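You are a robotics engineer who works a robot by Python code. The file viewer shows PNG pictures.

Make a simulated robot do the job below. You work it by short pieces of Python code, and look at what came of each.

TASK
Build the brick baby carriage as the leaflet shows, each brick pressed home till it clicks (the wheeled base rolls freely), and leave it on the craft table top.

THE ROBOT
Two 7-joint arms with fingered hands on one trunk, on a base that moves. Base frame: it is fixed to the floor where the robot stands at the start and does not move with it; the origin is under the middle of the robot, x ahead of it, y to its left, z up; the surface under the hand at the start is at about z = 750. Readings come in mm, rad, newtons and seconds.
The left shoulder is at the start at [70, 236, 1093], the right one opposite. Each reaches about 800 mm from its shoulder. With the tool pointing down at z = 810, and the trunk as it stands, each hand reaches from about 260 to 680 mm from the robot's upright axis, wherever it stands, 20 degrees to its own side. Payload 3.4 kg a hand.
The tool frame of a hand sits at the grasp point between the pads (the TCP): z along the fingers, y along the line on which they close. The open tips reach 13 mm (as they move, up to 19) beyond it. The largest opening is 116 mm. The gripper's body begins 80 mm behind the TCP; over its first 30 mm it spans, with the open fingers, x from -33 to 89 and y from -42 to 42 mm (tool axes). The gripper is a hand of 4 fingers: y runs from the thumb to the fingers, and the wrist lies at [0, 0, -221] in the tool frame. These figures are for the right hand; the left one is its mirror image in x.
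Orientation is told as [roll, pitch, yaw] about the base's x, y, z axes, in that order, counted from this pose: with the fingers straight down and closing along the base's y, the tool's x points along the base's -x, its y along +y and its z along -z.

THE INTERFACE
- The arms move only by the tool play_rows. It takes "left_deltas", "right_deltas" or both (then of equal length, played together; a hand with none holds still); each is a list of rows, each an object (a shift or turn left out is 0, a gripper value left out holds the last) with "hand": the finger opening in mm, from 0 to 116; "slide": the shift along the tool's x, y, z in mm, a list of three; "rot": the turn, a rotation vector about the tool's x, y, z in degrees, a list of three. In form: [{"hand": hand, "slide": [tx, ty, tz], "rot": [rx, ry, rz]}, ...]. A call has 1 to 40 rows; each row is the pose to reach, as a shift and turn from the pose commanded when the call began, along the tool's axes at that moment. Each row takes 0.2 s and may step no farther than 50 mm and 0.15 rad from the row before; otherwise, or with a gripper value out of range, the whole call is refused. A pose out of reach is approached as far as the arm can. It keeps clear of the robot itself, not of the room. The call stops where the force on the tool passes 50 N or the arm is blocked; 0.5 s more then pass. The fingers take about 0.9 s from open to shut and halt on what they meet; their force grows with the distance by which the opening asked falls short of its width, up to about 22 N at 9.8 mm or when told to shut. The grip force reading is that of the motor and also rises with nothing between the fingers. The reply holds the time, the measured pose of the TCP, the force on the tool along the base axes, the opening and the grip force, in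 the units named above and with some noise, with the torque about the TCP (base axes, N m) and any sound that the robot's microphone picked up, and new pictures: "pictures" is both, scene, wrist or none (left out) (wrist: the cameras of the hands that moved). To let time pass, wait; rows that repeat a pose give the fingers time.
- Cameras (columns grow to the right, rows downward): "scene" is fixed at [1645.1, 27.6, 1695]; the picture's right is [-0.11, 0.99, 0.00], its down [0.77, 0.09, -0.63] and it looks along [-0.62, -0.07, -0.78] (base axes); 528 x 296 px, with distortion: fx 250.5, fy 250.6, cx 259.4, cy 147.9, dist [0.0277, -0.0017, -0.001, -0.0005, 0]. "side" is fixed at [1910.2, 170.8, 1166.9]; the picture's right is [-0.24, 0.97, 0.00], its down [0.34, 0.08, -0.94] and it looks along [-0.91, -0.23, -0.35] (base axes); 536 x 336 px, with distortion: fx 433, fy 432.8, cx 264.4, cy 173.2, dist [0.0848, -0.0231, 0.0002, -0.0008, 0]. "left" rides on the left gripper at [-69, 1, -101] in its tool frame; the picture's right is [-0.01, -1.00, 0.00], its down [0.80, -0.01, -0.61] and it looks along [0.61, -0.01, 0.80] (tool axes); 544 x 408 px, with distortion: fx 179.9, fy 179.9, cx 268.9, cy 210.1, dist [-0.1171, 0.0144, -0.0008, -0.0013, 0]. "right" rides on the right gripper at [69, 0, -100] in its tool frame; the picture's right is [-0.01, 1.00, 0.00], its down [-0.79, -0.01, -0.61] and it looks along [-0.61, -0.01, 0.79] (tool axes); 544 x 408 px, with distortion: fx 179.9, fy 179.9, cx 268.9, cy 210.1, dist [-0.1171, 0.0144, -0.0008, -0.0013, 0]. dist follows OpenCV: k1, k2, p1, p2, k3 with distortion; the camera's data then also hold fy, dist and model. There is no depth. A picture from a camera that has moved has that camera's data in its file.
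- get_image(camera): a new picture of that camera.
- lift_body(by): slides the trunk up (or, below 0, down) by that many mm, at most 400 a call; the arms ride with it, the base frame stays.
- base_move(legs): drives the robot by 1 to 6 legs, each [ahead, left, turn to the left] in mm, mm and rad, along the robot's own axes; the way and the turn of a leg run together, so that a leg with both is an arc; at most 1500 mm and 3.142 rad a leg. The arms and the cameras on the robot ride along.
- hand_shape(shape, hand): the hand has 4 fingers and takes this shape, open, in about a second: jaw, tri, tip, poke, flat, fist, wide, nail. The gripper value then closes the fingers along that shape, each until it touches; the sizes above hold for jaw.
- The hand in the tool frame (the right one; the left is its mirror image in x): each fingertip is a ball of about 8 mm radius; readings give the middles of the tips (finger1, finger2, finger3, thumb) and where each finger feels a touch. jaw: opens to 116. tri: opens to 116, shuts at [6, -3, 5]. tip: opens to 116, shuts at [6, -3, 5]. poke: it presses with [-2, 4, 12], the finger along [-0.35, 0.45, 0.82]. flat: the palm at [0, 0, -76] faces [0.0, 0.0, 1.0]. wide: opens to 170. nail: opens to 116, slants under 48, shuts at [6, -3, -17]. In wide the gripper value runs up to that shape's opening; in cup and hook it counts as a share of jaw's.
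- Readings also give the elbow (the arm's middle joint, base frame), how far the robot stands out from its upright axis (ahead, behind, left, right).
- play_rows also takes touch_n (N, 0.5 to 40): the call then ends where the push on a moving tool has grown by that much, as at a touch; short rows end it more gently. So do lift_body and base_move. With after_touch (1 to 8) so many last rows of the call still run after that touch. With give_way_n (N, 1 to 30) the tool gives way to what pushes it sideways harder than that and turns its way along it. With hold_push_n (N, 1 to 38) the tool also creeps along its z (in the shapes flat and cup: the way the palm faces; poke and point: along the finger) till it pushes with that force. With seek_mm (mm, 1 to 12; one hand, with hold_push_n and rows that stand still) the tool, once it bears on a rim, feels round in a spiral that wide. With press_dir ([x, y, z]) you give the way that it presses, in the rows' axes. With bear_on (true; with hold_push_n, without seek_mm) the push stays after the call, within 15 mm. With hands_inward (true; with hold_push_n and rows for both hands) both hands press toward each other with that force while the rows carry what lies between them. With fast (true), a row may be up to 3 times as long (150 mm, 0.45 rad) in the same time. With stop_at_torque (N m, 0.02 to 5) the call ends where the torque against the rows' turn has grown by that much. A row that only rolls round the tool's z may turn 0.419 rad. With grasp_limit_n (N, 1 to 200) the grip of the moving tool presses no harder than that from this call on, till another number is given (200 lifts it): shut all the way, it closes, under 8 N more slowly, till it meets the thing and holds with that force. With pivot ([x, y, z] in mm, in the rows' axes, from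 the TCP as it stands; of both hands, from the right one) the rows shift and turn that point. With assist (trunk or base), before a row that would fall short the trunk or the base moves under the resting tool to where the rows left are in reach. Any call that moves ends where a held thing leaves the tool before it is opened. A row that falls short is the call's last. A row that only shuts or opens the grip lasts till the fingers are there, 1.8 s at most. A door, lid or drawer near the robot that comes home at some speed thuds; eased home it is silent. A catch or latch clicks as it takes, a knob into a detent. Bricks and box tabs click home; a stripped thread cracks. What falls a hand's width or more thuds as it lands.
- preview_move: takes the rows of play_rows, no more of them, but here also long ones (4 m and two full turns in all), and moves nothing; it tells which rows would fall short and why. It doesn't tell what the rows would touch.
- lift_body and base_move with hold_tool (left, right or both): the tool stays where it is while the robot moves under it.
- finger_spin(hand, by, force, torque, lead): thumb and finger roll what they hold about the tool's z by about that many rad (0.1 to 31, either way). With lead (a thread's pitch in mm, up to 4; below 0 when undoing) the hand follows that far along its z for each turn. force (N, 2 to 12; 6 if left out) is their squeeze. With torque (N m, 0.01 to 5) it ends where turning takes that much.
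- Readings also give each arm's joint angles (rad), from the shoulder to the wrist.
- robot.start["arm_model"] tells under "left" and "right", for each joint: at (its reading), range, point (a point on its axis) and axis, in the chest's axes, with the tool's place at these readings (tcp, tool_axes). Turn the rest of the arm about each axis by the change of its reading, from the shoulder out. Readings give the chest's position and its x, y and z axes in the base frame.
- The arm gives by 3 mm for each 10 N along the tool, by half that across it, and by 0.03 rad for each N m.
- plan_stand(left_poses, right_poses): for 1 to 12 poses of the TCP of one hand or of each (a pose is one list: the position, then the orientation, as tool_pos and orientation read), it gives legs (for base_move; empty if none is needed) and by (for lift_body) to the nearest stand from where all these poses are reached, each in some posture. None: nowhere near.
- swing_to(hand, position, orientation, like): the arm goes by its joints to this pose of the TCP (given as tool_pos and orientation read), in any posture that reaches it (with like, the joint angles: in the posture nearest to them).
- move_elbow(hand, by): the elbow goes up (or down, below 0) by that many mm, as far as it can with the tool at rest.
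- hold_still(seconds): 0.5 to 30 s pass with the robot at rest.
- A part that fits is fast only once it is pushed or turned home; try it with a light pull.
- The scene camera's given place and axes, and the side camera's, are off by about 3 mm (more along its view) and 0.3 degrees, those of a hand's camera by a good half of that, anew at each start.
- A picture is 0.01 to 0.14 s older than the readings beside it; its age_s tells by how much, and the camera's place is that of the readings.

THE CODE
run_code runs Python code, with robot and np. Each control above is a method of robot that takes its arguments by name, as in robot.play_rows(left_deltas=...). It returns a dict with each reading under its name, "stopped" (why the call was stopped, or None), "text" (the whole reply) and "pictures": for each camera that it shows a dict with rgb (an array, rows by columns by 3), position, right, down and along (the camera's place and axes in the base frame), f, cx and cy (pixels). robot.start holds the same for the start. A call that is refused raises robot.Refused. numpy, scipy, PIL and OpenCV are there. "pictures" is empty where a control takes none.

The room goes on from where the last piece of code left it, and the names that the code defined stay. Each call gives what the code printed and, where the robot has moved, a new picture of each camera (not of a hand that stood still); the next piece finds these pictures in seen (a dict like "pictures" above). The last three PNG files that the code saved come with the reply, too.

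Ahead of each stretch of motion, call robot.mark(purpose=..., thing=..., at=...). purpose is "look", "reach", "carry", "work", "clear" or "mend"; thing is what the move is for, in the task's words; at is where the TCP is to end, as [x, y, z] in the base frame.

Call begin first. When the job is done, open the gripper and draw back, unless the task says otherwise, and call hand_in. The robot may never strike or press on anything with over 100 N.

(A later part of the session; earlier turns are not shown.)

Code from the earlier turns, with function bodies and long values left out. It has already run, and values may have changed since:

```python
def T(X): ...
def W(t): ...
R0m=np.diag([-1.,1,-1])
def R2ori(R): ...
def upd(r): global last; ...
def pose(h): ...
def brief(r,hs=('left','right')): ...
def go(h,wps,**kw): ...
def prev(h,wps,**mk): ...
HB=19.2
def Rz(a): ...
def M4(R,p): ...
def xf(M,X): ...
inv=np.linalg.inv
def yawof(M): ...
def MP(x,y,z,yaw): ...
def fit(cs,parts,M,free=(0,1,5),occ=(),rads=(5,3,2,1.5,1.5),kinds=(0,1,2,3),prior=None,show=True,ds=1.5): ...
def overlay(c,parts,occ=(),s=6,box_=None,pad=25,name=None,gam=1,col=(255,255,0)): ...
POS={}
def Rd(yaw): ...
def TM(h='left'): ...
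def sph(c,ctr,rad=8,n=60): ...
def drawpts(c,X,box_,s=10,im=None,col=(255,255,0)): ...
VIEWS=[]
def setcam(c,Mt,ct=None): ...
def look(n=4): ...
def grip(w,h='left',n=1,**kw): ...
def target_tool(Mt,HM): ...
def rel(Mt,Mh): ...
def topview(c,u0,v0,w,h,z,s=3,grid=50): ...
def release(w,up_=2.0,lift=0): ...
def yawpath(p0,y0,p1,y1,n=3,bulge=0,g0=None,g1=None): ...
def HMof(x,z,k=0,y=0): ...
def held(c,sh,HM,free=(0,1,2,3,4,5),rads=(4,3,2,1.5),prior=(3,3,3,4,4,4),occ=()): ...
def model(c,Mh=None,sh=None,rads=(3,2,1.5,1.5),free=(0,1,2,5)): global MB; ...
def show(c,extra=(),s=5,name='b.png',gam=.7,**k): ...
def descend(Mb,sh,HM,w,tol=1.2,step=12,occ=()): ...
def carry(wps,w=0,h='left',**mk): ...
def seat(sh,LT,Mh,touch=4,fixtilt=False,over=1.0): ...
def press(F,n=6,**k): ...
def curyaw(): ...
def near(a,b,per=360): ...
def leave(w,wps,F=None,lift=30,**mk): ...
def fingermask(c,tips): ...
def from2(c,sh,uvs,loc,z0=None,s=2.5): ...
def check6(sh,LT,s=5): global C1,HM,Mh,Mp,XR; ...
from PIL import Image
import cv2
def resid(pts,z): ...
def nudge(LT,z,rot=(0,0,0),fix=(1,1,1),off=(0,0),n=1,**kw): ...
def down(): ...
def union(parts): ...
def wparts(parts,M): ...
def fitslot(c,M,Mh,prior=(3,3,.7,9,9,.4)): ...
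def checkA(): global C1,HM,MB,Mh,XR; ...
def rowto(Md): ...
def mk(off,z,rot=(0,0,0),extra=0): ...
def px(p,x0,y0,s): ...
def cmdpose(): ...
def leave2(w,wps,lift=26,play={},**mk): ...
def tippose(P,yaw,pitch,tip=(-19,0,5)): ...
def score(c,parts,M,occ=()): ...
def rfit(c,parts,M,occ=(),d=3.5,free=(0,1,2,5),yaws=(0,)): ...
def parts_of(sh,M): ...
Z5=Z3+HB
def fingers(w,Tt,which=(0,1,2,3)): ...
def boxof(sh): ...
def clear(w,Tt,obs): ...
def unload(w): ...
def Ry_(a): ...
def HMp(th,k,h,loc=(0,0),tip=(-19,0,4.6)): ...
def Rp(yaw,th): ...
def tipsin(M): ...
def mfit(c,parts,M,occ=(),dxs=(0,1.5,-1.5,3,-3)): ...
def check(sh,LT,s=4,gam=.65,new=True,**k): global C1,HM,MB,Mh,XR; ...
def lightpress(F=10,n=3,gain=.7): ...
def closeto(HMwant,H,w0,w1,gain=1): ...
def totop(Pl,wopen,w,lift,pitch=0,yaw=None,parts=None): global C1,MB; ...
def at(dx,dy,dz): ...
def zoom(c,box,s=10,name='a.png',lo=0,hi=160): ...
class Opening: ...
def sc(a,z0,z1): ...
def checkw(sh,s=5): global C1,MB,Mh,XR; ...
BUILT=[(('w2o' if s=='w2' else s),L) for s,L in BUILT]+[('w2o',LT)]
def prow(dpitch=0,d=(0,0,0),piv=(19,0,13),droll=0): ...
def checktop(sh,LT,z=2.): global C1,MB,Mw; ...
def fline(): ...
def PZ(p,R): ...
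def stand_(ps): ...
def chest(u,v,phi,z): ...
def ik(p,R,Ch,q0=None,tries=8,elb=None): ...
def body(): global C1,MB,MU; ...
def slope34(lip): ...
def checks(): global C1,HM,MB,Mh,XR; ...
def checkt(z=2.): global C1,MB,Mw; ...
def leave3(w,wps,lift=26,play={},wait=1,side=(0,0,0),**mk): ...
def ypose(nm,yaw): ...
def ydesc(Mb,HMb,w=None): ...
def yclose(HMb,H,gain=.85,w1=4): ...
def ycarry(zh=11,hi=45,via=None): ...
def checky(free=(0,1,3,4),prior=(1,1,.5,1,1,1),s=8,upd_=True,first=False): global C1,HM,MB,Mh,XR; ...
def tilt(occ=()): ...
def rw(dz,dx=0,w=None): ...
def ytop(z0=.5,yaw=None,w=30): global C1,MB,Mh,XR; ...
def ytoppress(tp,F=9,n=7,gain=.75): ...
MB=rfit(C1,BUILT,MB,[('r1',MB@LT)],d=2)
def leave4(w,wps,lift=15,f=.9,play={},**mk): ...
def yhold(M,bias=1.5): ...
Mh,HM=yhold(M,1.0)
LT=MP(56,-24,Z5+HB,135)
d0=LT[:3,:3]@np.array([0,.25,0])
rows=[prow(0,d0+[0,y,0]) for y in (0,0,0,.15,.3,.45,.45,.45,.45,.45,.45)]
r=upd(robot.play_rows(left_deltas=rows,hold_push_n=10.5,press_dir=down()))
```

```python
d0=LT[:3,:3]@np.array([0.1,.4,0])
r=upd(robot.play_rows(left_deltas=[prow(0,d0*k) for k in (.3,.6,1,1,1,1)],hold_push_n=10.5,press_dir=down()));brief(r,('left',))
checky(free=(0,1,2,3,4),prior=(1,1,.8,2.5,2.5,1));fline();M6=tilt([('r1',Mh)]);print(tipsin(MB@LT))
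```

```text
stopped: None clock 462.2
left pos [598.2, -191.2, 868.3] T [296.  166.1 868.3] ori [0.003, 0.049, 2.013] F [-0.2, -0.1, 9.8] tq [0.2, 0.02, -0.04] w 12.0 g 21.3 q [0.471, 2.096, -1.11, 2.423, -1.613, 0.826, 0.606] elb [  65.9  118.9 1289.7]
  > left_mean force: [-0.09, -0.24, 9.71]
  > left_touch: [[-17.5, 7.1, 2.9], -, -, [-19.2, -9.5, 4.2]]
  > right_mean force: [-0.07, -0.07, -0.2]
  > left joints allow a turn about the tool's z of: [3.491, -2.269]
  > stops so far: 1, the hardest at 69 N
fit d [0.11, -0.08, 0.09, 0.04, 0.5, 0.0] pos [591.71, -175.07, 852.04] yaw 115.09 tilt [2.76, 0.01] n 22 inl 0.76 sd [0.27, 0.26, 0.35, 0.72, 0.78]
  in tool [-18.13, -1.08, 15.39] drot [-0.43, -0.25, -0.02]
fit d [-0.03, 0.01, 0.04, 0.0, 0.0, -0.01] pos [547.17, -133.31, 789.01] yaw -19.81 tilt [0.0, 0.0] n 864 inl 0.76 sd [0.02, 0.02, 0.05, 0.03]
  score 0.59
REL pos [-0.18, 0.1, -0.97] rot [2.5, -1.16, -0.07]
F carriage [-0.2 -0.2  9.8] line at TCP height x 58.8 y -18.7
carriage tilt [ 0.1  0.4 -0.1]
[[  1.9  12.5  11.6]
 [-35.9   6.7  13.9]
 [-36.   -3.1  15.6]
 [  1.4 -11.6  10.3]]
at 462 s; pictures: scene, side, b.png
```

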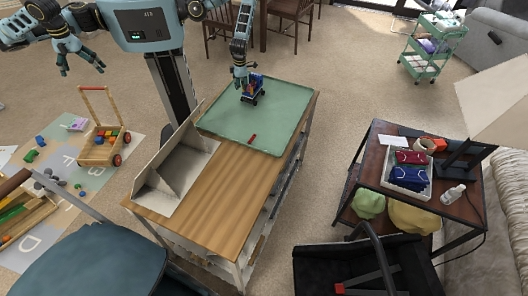

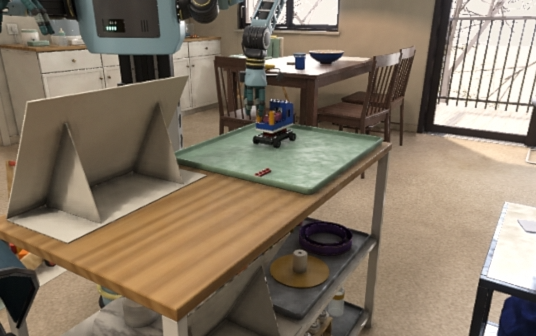

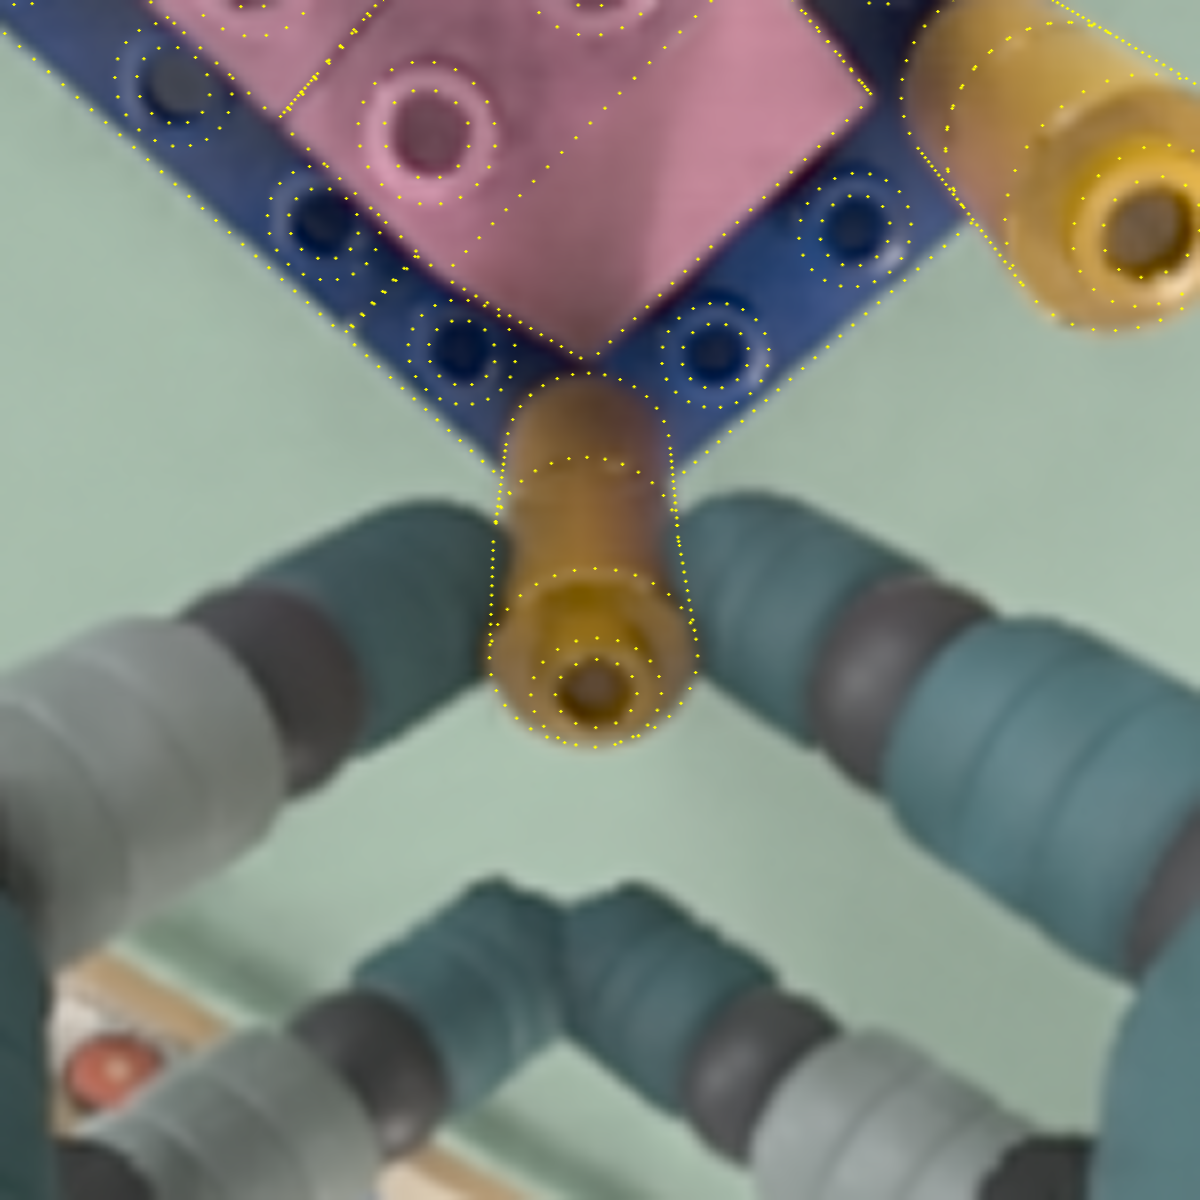

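```python
pv=(-18.2,-6,15.4)
r=upd(robot.play_rows(left_deltas=[prow(0,piv=pv,droll=a) for a in (.7,1.4,2.1,2.8,2.8,2.8)],hold_push_n=10.5,press_dir=down()));brief(r,('left',))
checky(free=(0,1,2,3,4),prior=(1,1,.8,2.5,2.5,1));fline();M6=tilt([('r1',Mh)]);print(tipsin(MB@LT))
```

```text
stopped: None clock 463.6
left pos [598.0, -191.5, 867.9] T [295.9 165.8 867.9] ori [-0.042, 0.044, 2.01] F [0.2, -0.2, 9.4] tq [0.19, 0.09, -0.01] w 12.0 g 22.4 q [0.475, 2.126, -1.14, 2.452, -1.674, 0.766, 0.639] elb [  63.6  113.4 1297. ]
  > left_mean force: [0.22, -0.07, 10.38]
  > left_touch: [[-16.9, 7.1, 3.8], -, -, [-19.3, -9.4, 4.4]]
  > right_mean force: [-0.14, -0.24, -0.18]
  > left joints allow a turn about the tool's z of: [3.665, -2.269]
  > heard: click
  > stops so far: 1, the hardest at 69 N
fit d [0.22, -0.1, 0.04, -0.2, -0.24, 0.0] pos [592.36, -175.08, 851.83] yaw 115.10 tilt [0.31, -1.14] n 22 inl 0.74 sd [0.29, 0.28, 0.35, 0.76, 0.81]
  in tool [-17.95, -1.23, 15.36] drot [0.13, 0.29, -0.01]
fit d [-0.02, 0.01, 0.02, 0.0, 0.0, -0.01] pos [547.41, -133.45, 789.1] yaw -19.73 tilt [0.0, 0.0] n 762 inl 0.69 sd [0.02, 0.02, 0.05, 0.03]
  score 0.55
REL pos [-0.27, -0.25, -1.27] rot [-0.2, -1.16, -0.17]
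F carriage [ 0.3 -0.1  9.4] line at TCP height x 51.4 y -21.8
carriage tilt [ 0.3  0.3 -0.1]
[[  1.9  12.9  10.7]
 [-35.9   7.3  13.1]
 [-36.   -2.4  15.2]
 [  1.4 -11.2  10.5]]
at 464 s; pictures: scene, side, b.png
```

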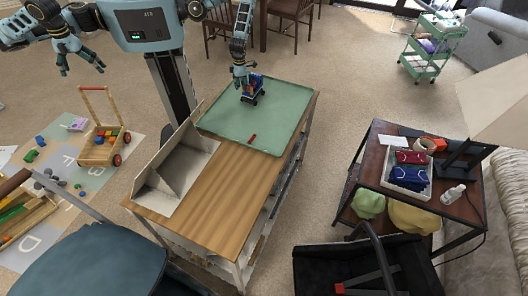

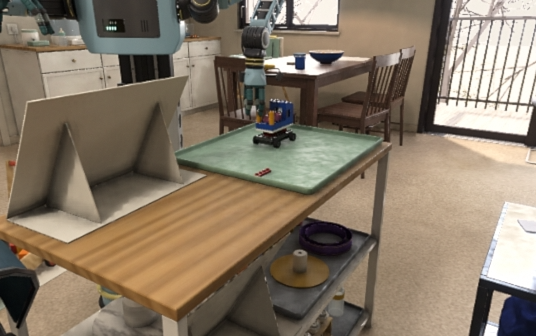

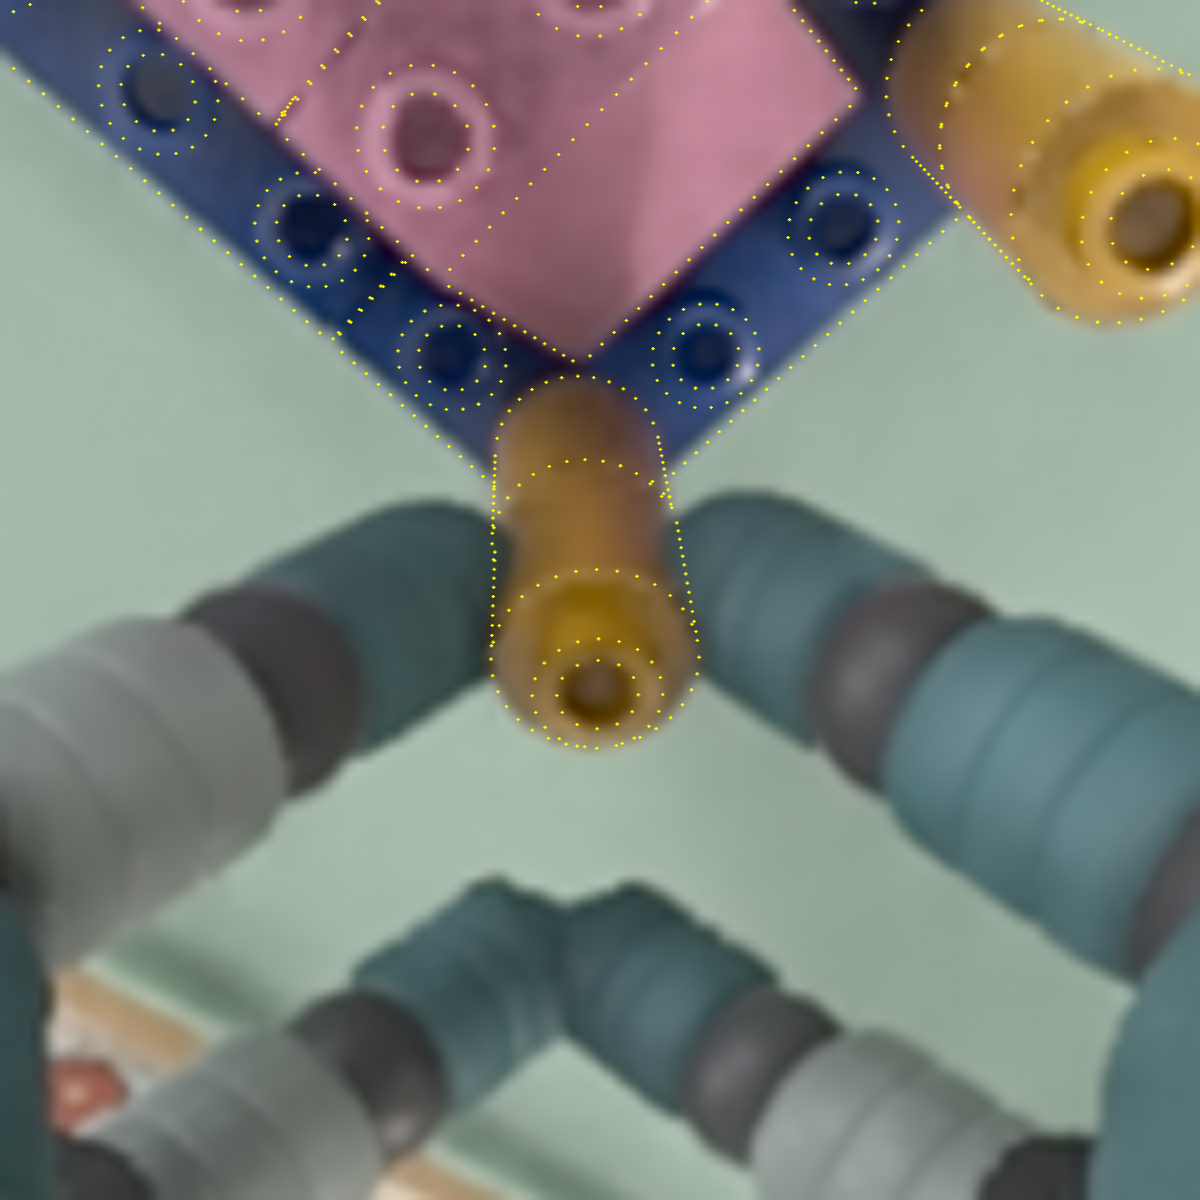

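```python
BUILT.append(('r1',LT.copy()))
idx=[]
for i,v in enumerate(VIEWS):
    t=np.array(v['tips'])
    if abs(t[0,0]+19)>2.5 or abs(t[3,0]+19)>2.5 or abs(t[1,0]-19)>2.5 or t[0,2]<0:
        print(i,np.round(t).tolist(),np.round(v['TM'][:3,3]));idx.append(i)
```

```text
35 [[-19.0, 23.0, -17.0], [19.0, 24.0, -17.0], [18.0, -23.0, -18.0], [-19.0, -23.0, -18.0]] [ 692. -148.  797.]
36 [[-19.0, 15.0, -18.0], [19.0, 15.0, -19.0], [19.0, -16.0, -19.0], [-19.0, -17.0, -18.0]] [ 692. -149.  763.]
37 [[-19.0, 17.0, -17.0], [19.0, 17.0, -18.0], [18.0, -17.0, -16.0], [-19.0, -17.0, -18.0]] [ 694. -148.  757.]
38 [[-19.0, 16.0, -18.0], [18.0, 16.0, -18.0], [19.0, -15.0, -18.0], [-19.0, -17.0, -18.0]] [ 694. -149.  754.]
39 [[-19.0, 9.0, -19.0], [19.0, 10.0, -20.0], [19.0, -9.0, -19.0], [-19.0, -10.0, -19.0]] [ 693. -149.  751.]
40 [[-19.0, 7.0, -19.0], [19.0, 8.0, -19.0], [19.0, -7.0, -19.0], [-18.0, -8.0, -18.0]] [ 694. -147.  761.]
41 [[-20.0, 17.0, -17.0], [19.0, 17.0, -18.0], [18.0, -17.0, -16.0], [-19.0, -16.0, -17.0]] [ 691. -146.  765.]
42 [[-19.0, 15.0, -18.0], [19.0, 16.0, -18.0], [19.0, -16.0, -18.0], [-19.0, -16.0, -17.0]] [ 699. -152.  755.]
43 [[-19.0, 14.0, -18.0], [18.0, 15.0, -18.0], [19.0, -14.0, -18.0], [-19.0, -13.0, -18.0]] [ 699. -152.  755.]
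44 [[-19.0, 11.0, -18.0], [19.0, 12.0, -18.0], [19.0, -12.0, -19.0], [-18.0, -11.0, -18.0]] [ 700. -151.  762.]
at 464 s; pictures: none, as the robot has not moved
```

```python
tiles=[]
for i in (35,37,39,40):
    v=VIEWS[i];x=np.clip(v['rgb'][110:310,150:390]/200.,0,1)**.7*255
    tiles.append(cv2.resize(x.astype(np.uint8),None,fx=3,fy=3,interpolation=cv2.INTER_CUBIC))
Image.fromarray(np.vstack([np.hstack(tiles[:2]),np.hstack(tiles[2:])])).save('a.png')
for i in range(35,45):
    v=VIEWS[i];print(i,np.round(np.degrees(R2ori(v['TM'][:3,:3])),1),np.round(xf(v['TM'],np.array(v['tips']))[:,2],1))
```

```text
35 [  -0.1   -0.1 -164.7] [814.  813.4 814.8 814.8]
36 [  -0.1   -0.1 -164.7] [780.8 782.6 782.3 781.1]
37 [  -0.1   -0.1 -164.8] [773.9 774.6 773.1 774.4]
38 [  -0.1    0.1 -164.7] [771.8 771.6 771.3 771.4]
39 [  -0.1   -0.1 -164.7] [770.4 771.8 770.8 770.3]
40 [  -0.1   -0.1 -164.7] [779.7 779.6 780.  779.4]
41 [  -0.1   -0.1 -164.7] [781.8 782.1 781.1 781.9]
42 [   0.     0.1 -169.9] [772.9 773.1 773.2 772.2]
43 [   0.     0.2 -169.8] [772.8 773.  773.8 773.4]
44 [   0.     0.  -169.8] [779.5 779.2 780.1 779.4]
at 464 s; pictures: a.png
```

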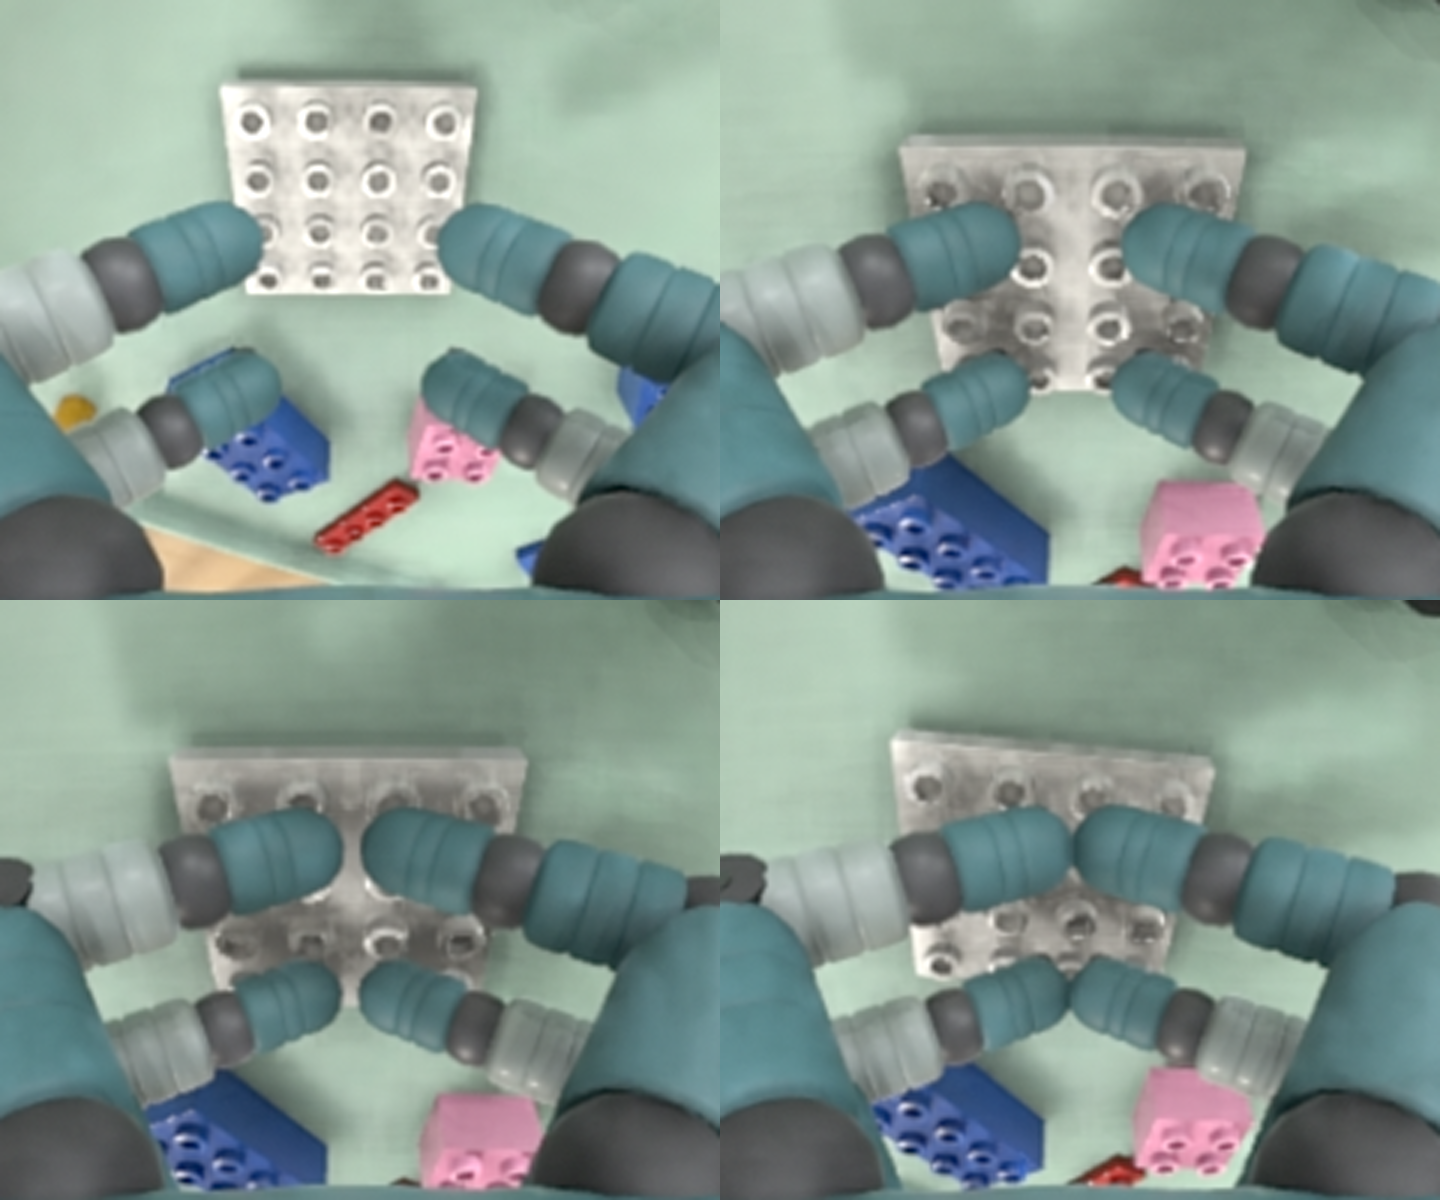

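```python
MB[2,3]=787.5
Mr_=POS['redplate']@MP(0,0,0,180)
HMr=M4(R0m.T@Rz(0),[0,0,-9.3])
pg,Rg=target_tool(Mr_,HMr);pm,Rm=pose('left');print(T(pg),yawof(Mr_))
wps=[(W([345,195,905.]),Rd(124),45),(W([450,295,870.]),Rd(148),80),(pg+[0,0,75],Rg,100)]
prev('left',[(pm+[0,0,30],Rm)]+wps+[(pg,Rg)])
robot.mark(purpose='reach',thing='red handle plate',at=[float(x) for x in pg])
r=leave4(28,wps,lift=28,step=34)
c=look();Mr_=rfit(c,'p41',Mr_,free=(0,1,5));print(T(Mr_[:3,3]))
overlay(c,[('p41',Mr_)],s=8,name='a.png',gam=.8,pad=40)
```

```text
[509.9 335.  746.2] 158.1240475890288
every row is in reach
left fingertips at the last pose, as now bent (base frame): [[832.0, -102.0, 739.0], [870.0, -111.0, 741.0], [873.0, -102.0, 742.0], [841.0, -80.0, 738.0]]
stopped: None clock 467.9
left pos [854.0, -99.6, 822.7] T [510.1 333.4 822.7] ori [0.005, 0.004, 2.758] F [-0.5, 0.7, 0.5] tq [-0.03, 0.02, 0.0] w 99.1 g 0.1 q [0.747, 0.904, -0.73, 1.286, -2.054, 1.557, 1.073] elb [ 241.2  183.1 1057.8]
  > left joints allow a turn about the tool's z of: [4.014, -2.269]
  > stops so far: 1, the hardest at 69 N
fit d [0.02, -0.01, 0.0, 0.0, 0.0, -0.0] pos [854.25, -99.63, 755.5] yaw 157.79 tilt [0.0, 0.0] n 147 inl 0.88 sd [0.09, 0.06, 0.17]
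score 0.76
[510.4 333.5 755.5]
at 468 s; pictures: scene, left, side, a.png
```

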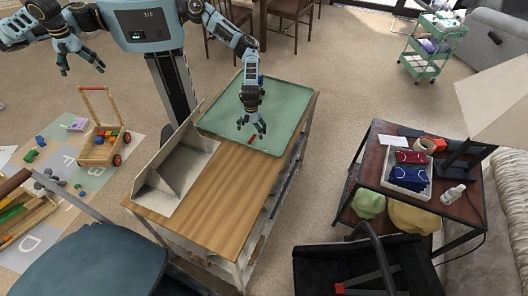

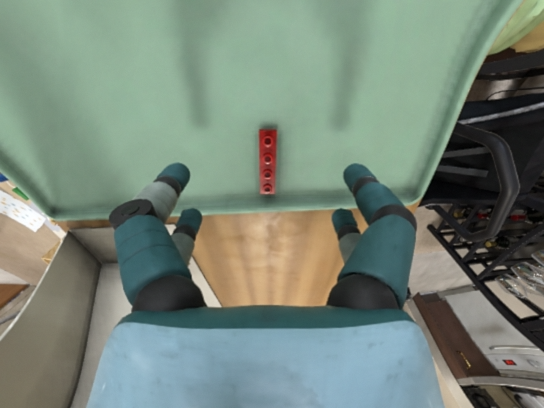

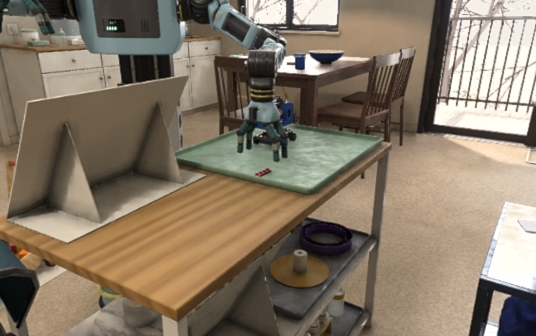

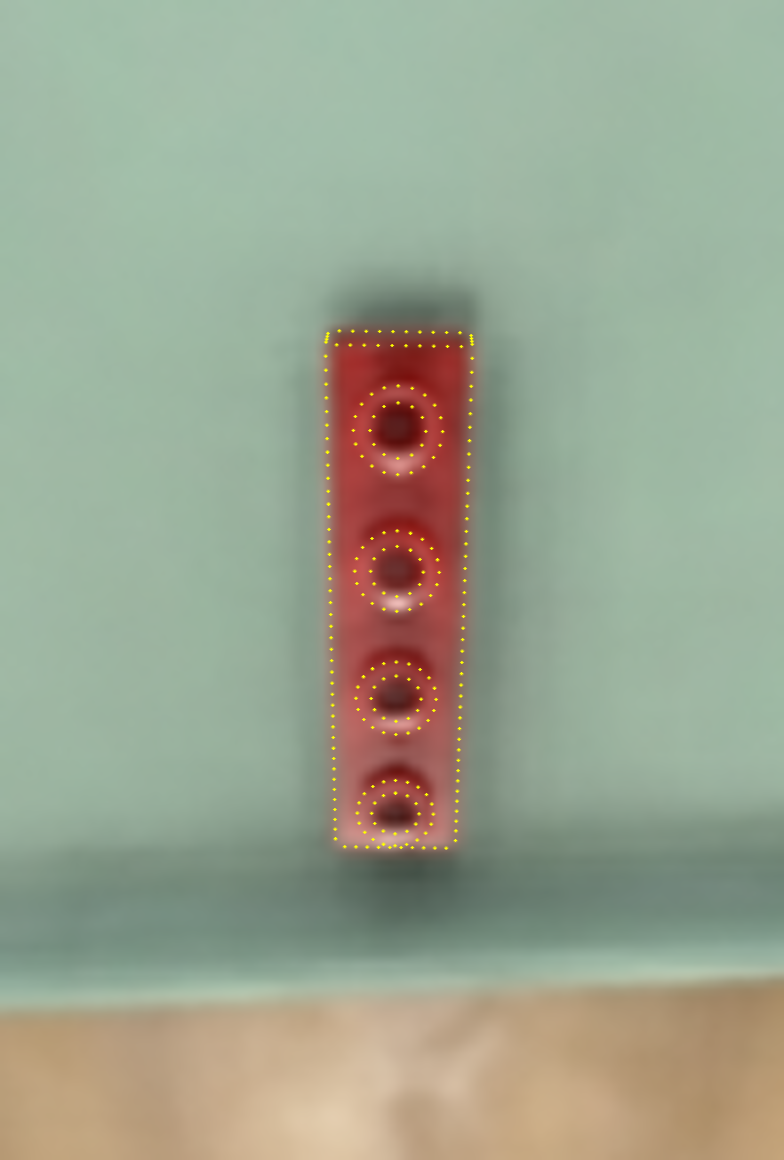

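```python
r=upd(robot.hand_shape(shape='nail',hand='left'));brief(r,('left',));print(r['left_fingertips'])
pg,Rg=target_tool(Mr_,HMr)
r=go('left',[(pg+[0,0,55],Rg,40),(pg+[0,0,40],Rg,28),(pg+[0,0,25],Rg,28)],step=9);print(r['left_fingertips'])
c=look(6);Mr_=fit(c,'p41',Mr_,rads=(4,3,2,1.5));Mq=fit(c,'p41',Mr_,free=(0,1,2,5),rads=(2,1.5,1.5));print(tipsin(Mr_))
overlay(c,[('p41',Mr_)],s=7,name='a.png',gam=.8,pad=50)
```

```text
stopped: None clock 468.8
left pos [854.2, -98.5, 822.1] T [509.9 334.5 822.1] ori [0.003, 0.006, 2.757] F [0.5, -0.2, 0.9] tq [0.01, 0.0, 0.03] w 114.8 g 0.0 q [0.749, 0.904, -0.731, 1.286, -2.056, 1.555, 1.073] elb [ 241.2  183.1 1057.8]
  > stops so far: 1, the hardest at 69 N
[[-19.1, 65.8, 4.3], [19.1, 66.1, 4.2], [19.5, -66.2, 5.1], [-17.7, -66.2, 4.2]]
stopped: None clock 470.7
left pos [853.9, -99.7, 769.4] T [510.  333.3 769.4] ori [0.003, 0.006, 2.756] F [0.3, 0.1, 0.5] tq [-0.01, 0.03, -0.01] w 27.3 g 0.1 q [0.709, 0.841, -0.766, 1.173, -2.091, 1.44, 1.035] elb [ 254.7  175.3 1043.8]
  > left joints allow a turn about the tool's z of: [4.014, -2.269]
  > stops so far: 1, the hardest at 69 N
[[-17.9, 20.8, -17.9], [19.4, 21.6, -16.7], [19.0, -22.9, -17.2], [-17.6, -20.9, -17.8]]
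fit d [-1.1, 0.88, 0.0, 0.0, 0.0, -0.11] pos [853.15, -98.75, 755.5] yaw 157.68 tilt [0.0, 0.0] n 139 inl 0.68 sd [0.07, 0.06, 0.15]
fit d [0.95, -0.37, -2.69, 0.0, 0.0, 0.13] pos [854.1, -99.12, 752.81] yaw 157.81 tilt [0.0, 0.0] n 140 inl 0.82 sd [0.15, 0.08, 0.36, 0.12]
[[ 16.9  21.4  31.8]
 [-20.4  22.1  30.8]
 [-19.9 -22.4  31.1]
 [ 16.7 -20.3  31.5]]
at 471 s; pictures: scene, left, side, a.png
```

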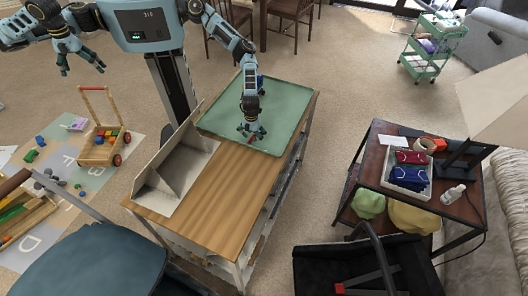

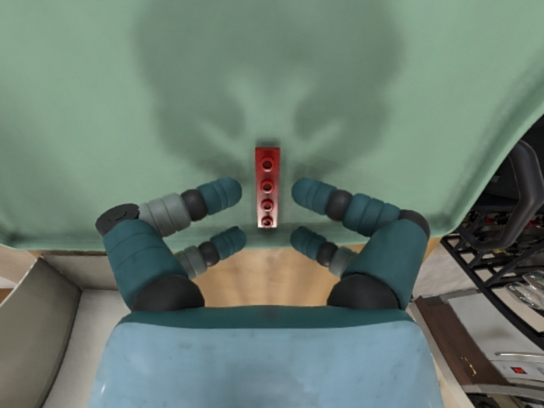

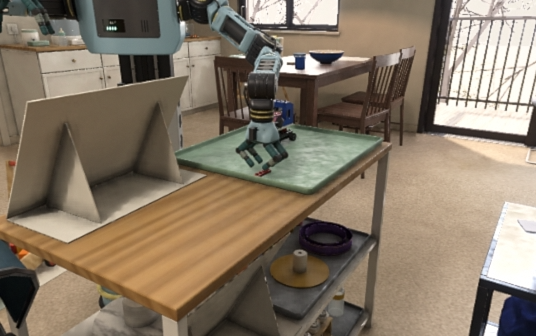

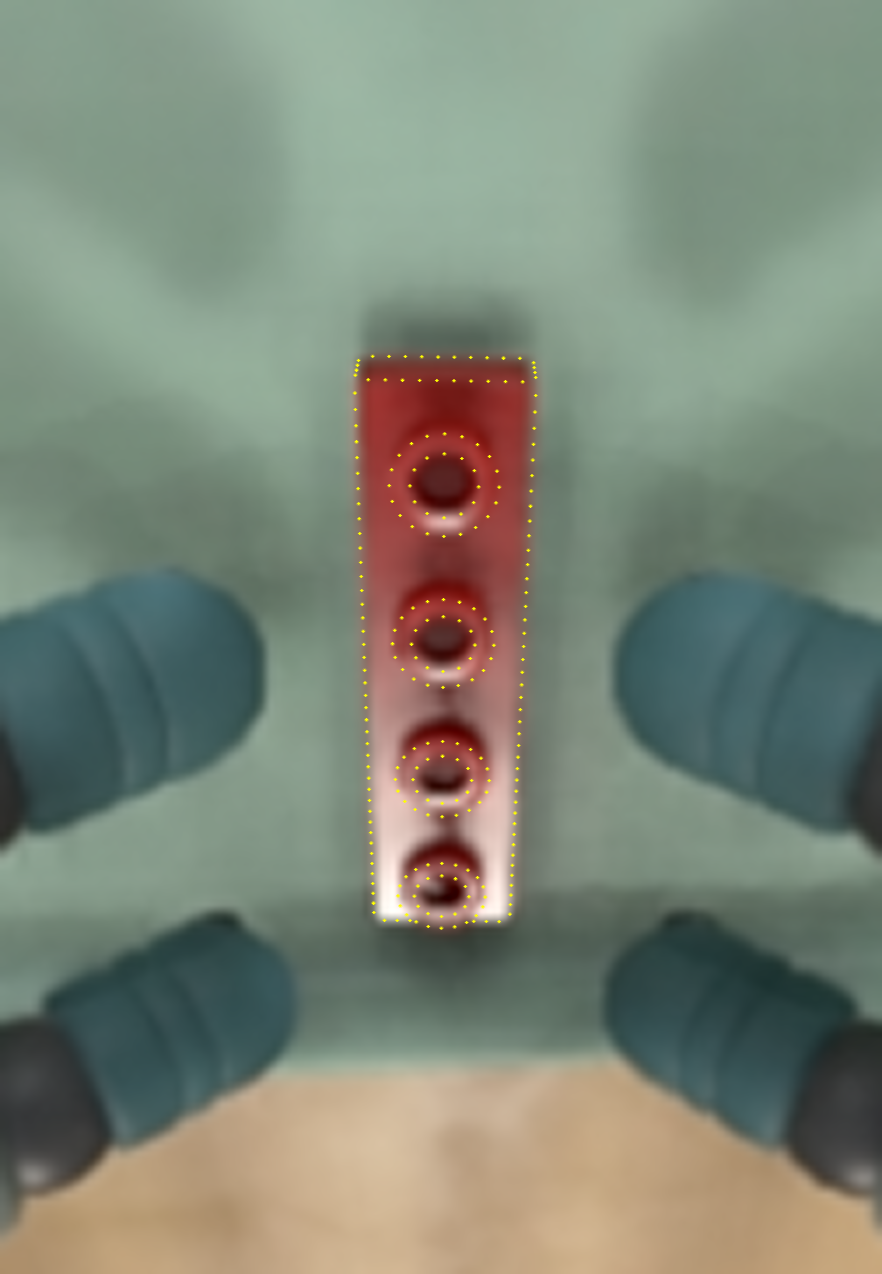

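```python
pm,Rm=pose('left');Mr_[:2,3]=(Mr_[:2,3]+Mq[:2,3])/2
pg,Rg=target_tool(Mr_,HMr);pg=pg+Rg@np.array([-.6,.2,0])
r=go('left',[(np.array([pg[0],pg[1],pm[2]-18]),Rg,None)],step=9)
r=upd(robot.play_rows(left_deltas=[{}]*8,hold_push_n=3));brief(r,('left',));print(r['left_fingertips'])
c=look(6);Mr2=fit(c,'p41',Mr_,rads=(4,3,2,1.5));print(tipsin(Mr2))
overlay(c,[('p41',Mr2)],s=7,name='a.png',gam=.8,pad=50)
```

```text
stopped: None clock 472.0
left pos [853.2, -98.5, 752.0] T [509.  334.2 752. ] ori [-0.003, 0.0, 2.755] F [-0.2, -0.4, -0.5] tq [-0.01, 0.02, 0.03] w 27.3 g 0.1 q [0.7, 0.817, -0.78, 1.126, -2.108, 1.398, 1.021] elb [ 256.5  171.1 1036.9]
  > left joints allow a turn about the tool's z of: [4.014, -2.094]
  > stops so far: 1, the hardest at 69 N
stopped: None clock 473.7
left pos [853.5, -99.4, 747.2] T [509.6 333.5 747.2] ori [-0.005, 0.0, 2.755] F [-1.4, 0.0, 2.5] tq [-0.01, -0.02, -0.01] w 28.5 g 0.0 q [0.698, 0.808, -0.785, 1.112, -2.112, 1.388, 1.018] elb [ 257.6  169.  1039.7]
  > left_mean force: [-0.07, 0.55, 1.09]
  > left_touch: [[-18.7, 20.4, -9.2], [17.9, 19.9, -9.6], [18.3, -21.3, -7.7], [-15.1, -20.2, -8.5]]
  > right_mean force: [0.14, 0.02, 0.04]
  > left joints allow a turn about the tool's z of: [4.014, -2.094]
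  > stops so far: 1, the hardest at 69 N
[[-19.0, 21.7, -17.4], [18.4, 22.5, -17.7], [18.8, -22.0, -17.2], [-17.5, -22.3, -17.5]]
fit d [0.83, 0.05, 0.0, 0.0, 0.0, -0.0] pos [854.46, -98.89, 755.5] yaw 157.67 tilt [0.0, 0.0] n 141 inl 0.58 sd [0.06, 0.05, 0.12]
[[ 19.6  22.7   9. ]
 [-17.8  23.4   9.3]
 [-18.  -21.1   9. ]
 [ 18.3 -21.3   9.3]]
at 474 s; pictures: scene, left, side, a.png
```

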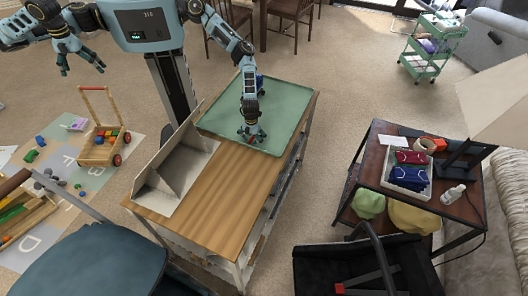

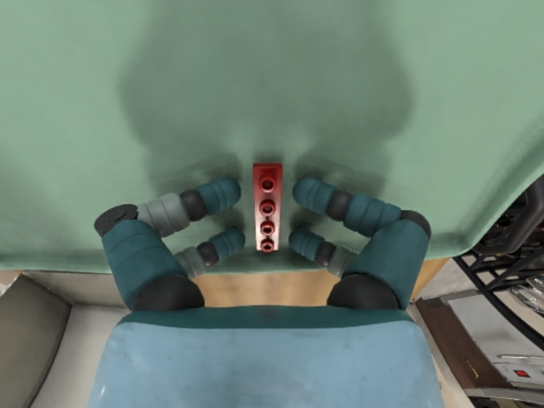

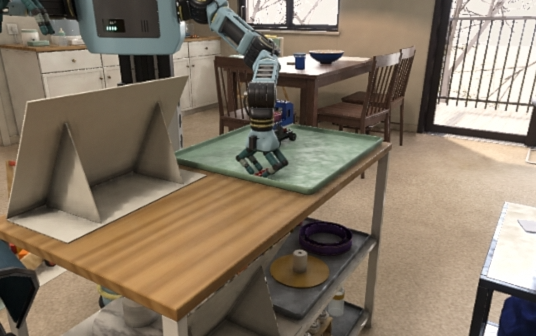

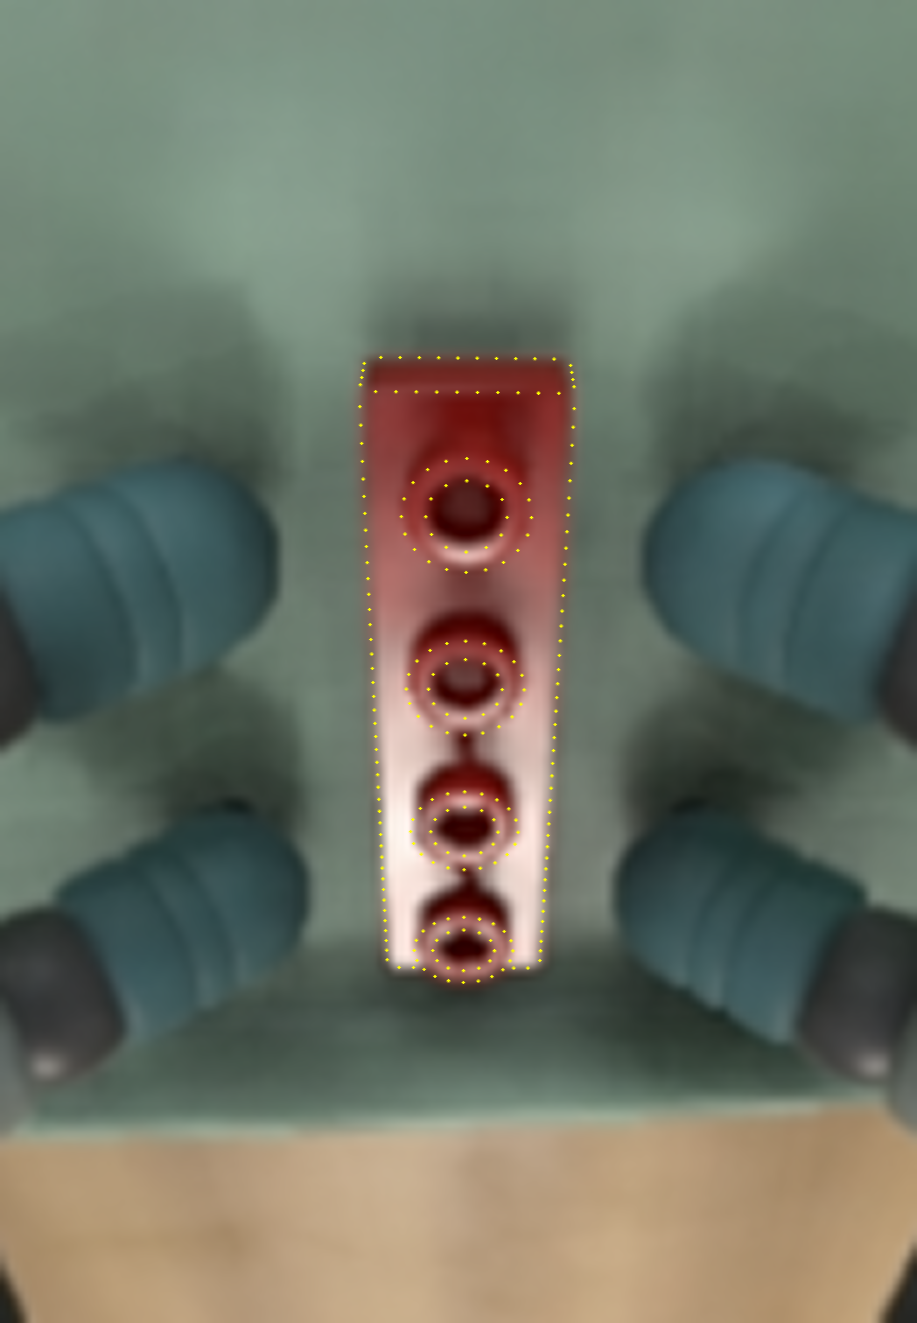

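```python
r=upd(robot.play_rows(left_deltas=[{'hand':0.}]*2,hold_push_n=3,grasp_limit_n=5));brief(r,('left',));print(r['left_fingertips'])
c=look(6);Mr2=fit(c,'p41',Mr2,rads=(4,3,2,1.5));Mq=fit(c,'p41',Mr2,free=(0,1,2,3,4,5),rads=(2,1.5,1.5),prior=(2,2,2,5,5,3));print(tipsin(Mr2))
overlay(c,[('p41',Mr2)],s=7,name='a.png',gam=.8,pad=50)
```

```text
stopped: None clock 474.7
left pos [853.8, -99.1, 747.6] T [509.8 333.8 747.6] ori [-0.005, 0.0, 2.755] F [0.8, -0.1, 4.5] tq [-0.01, 0.01, 0.02] w 9.5 g 5.2 q [0.698, 0.808, -0.784, 1.112, -2.112, 1.388, 1.016] elb [ 257.6  169.  1039.7]
  > left_mean force: [0.35, 0.22, 2.88]
  > left_touch: [[-18.5, 9.5, -14.1], [18.0, 8.3, -13.8], [18.8, -7.6, -14.0], [-18.2, -7.1, -13.2]]
  > right_mean force: [-0.01, 0.17, 0.15]
  > left joints allow a turn about the tool's z of: [4.014, -2.094]
  > stops so far: 1, the hardest at 69 N
[[-18.4, 15.7, -17.2], [18.8, 13.7, -17.5], [19.2, -12.7, -16.7], [-19.3, -12.1, -17.2]]
fit d [-0.06, -0.66, 0.0, 0.0, 0.0, 1.35] pos [854.4, -99.55, 755.5] yaw 159.02 tilt [0.0, 0.0] n 84 inl 0.62 sd [0.08, 0.07, 0.19]
fit d [0.79, -0.32, -1.26, 0.23, -1.54, -0.01] pos [855.19, -99.87, 754.24] yaw 159.01 tilt [-1.54, -0.23] n 84 inl 0.72 sd [0.22, 0.16, 0.32, 0.92, 0.52, 0.19]
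[[ 19.4  15.2   9.2]
 [-17.8  14.    9.5]
 [-18.7 -12.4   8.9]
 [ 19.8 -12.6   9.4]]
at 475 s; pictures: scene, left, side, a.png
```

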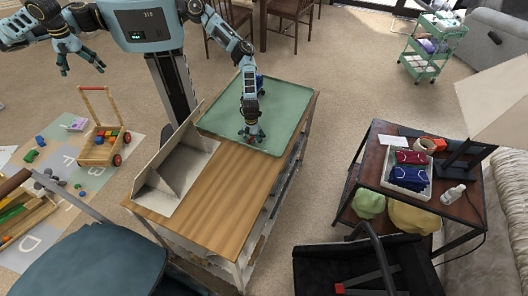

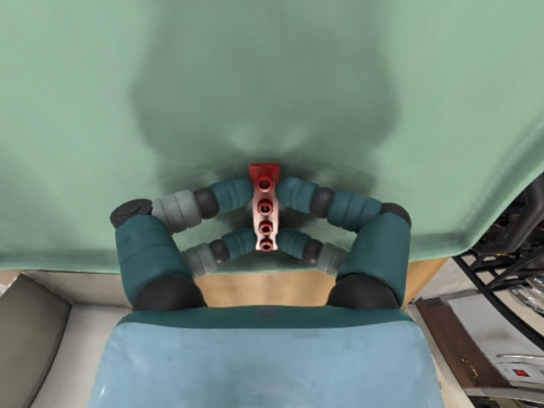

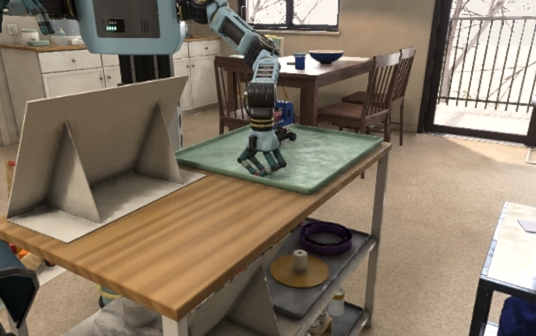

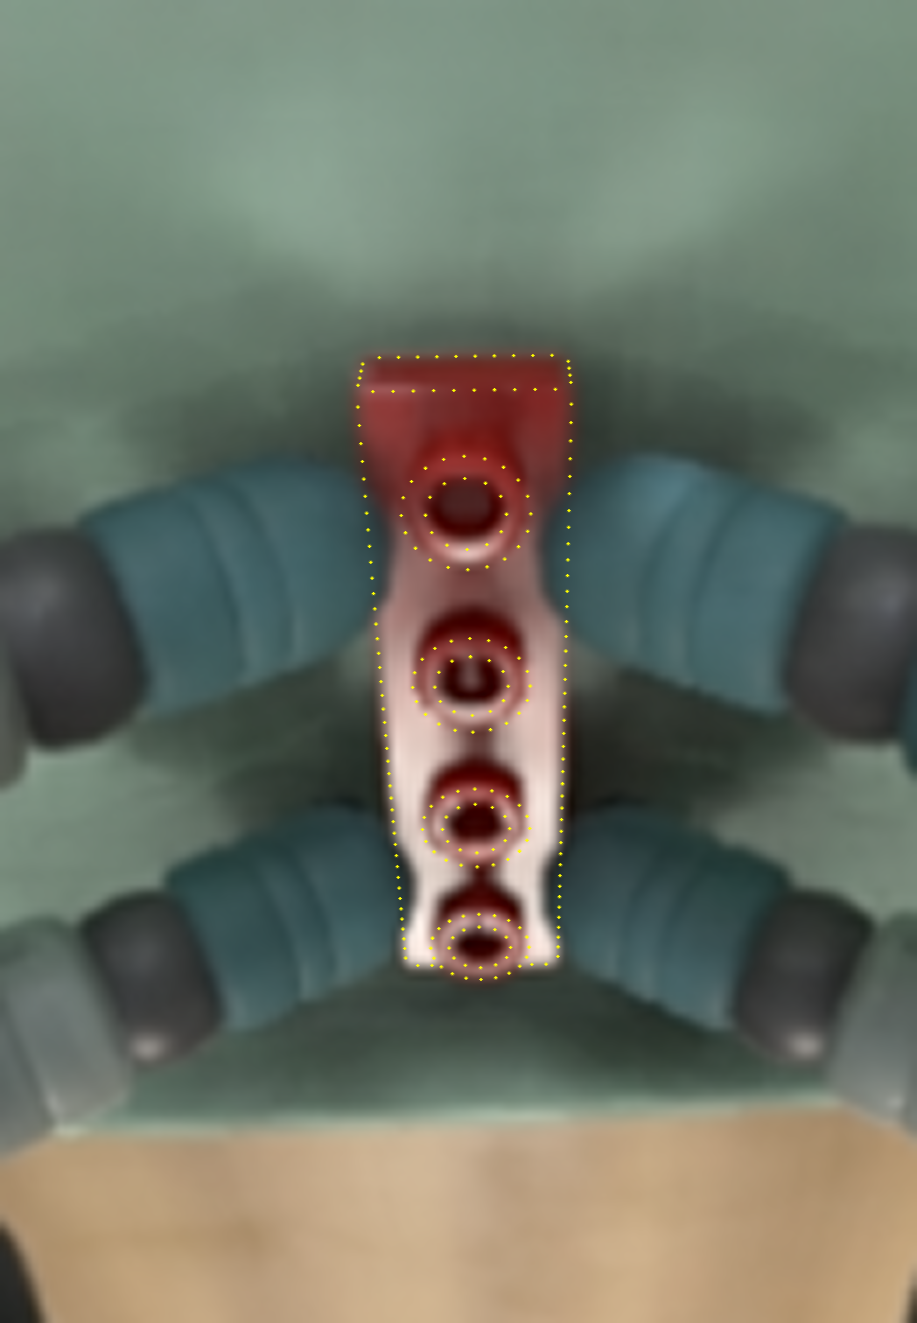

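```python
HM=inv(TM())@Mr2
LT=MP(56,0,Z5+2*HB,90)
robot.mark(purpose='carry',thing='red handle plate',at=[float(x) for x in at(0,0,0)[0]])
r=upd(robot.play_rows(left_deltas=[{'slide':[0,0,-z]} for z in (3,7,13,20)]));brief(r,('left',));print(r['left_fingertips'])
c=look(6)
zoom(c,(205,120,330,270),s=7,name='a.png',hi=220)
Mh,H=held(c,'p41',HM,prior=(3,3,3,5,5,4))
overlay(c,[('p41',Mh)],s=7,name='b.png',gam=.8,pad=40);print(tipsin(Mh))
```

```text
stopped: None clock 476.1
left pos [854.6, -98.3, 765.0] T [510.3 334.9 765. ] ori [-0.003, 0.0, 2.755] F [-0.4, -0.2, 0.5] tq [0.01, -0.02, 0.01] w 7.7 g 5.0 q [0.709, 0.838, -0.775, 1.164, -2.098, 1.429, 1.035] elb [ 252.2  174.6 1046.9]
  > left_touch: [[-22.5, 7.8, -9.6], [15.8, 7.1, -10.0], [21.8, -7.8, -9.7], [-17.8, -6.9, -10.6]]
  > left joints allow a turn about the tool's z of: [4.014, -2.269]
  > stops so far: 1, the hardest at 69 N
[[-19.5, 11.9, -19.3], [19.3, 11.2, -17.6], [19.3, -10.7, -17.9], [-19.3, -9.9, -18.2]]
fit d [0.37, 0.41, -3.48, -0.16, -2.26, -0.12] pos [855.58, -98.33, 769.42] yaw 158.89 tilt [-2.21, 0.27] n 77 inl 0.68 sd [0.26, 0.19, 0.39, 1.06, 0.72, 0.23]
  in tool [0.91, -0.36, -4.42] drot [0.7, 2.15, 0.12]
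[[ 20.1  11.8  15.7]
 [-18.7  11.8  12.6]
 [-19.1 -10.1  12.7]
 [ 19.5 -10.   14.5]]
at 476 s; pictures: scene, left, side, a.png, b.png
```

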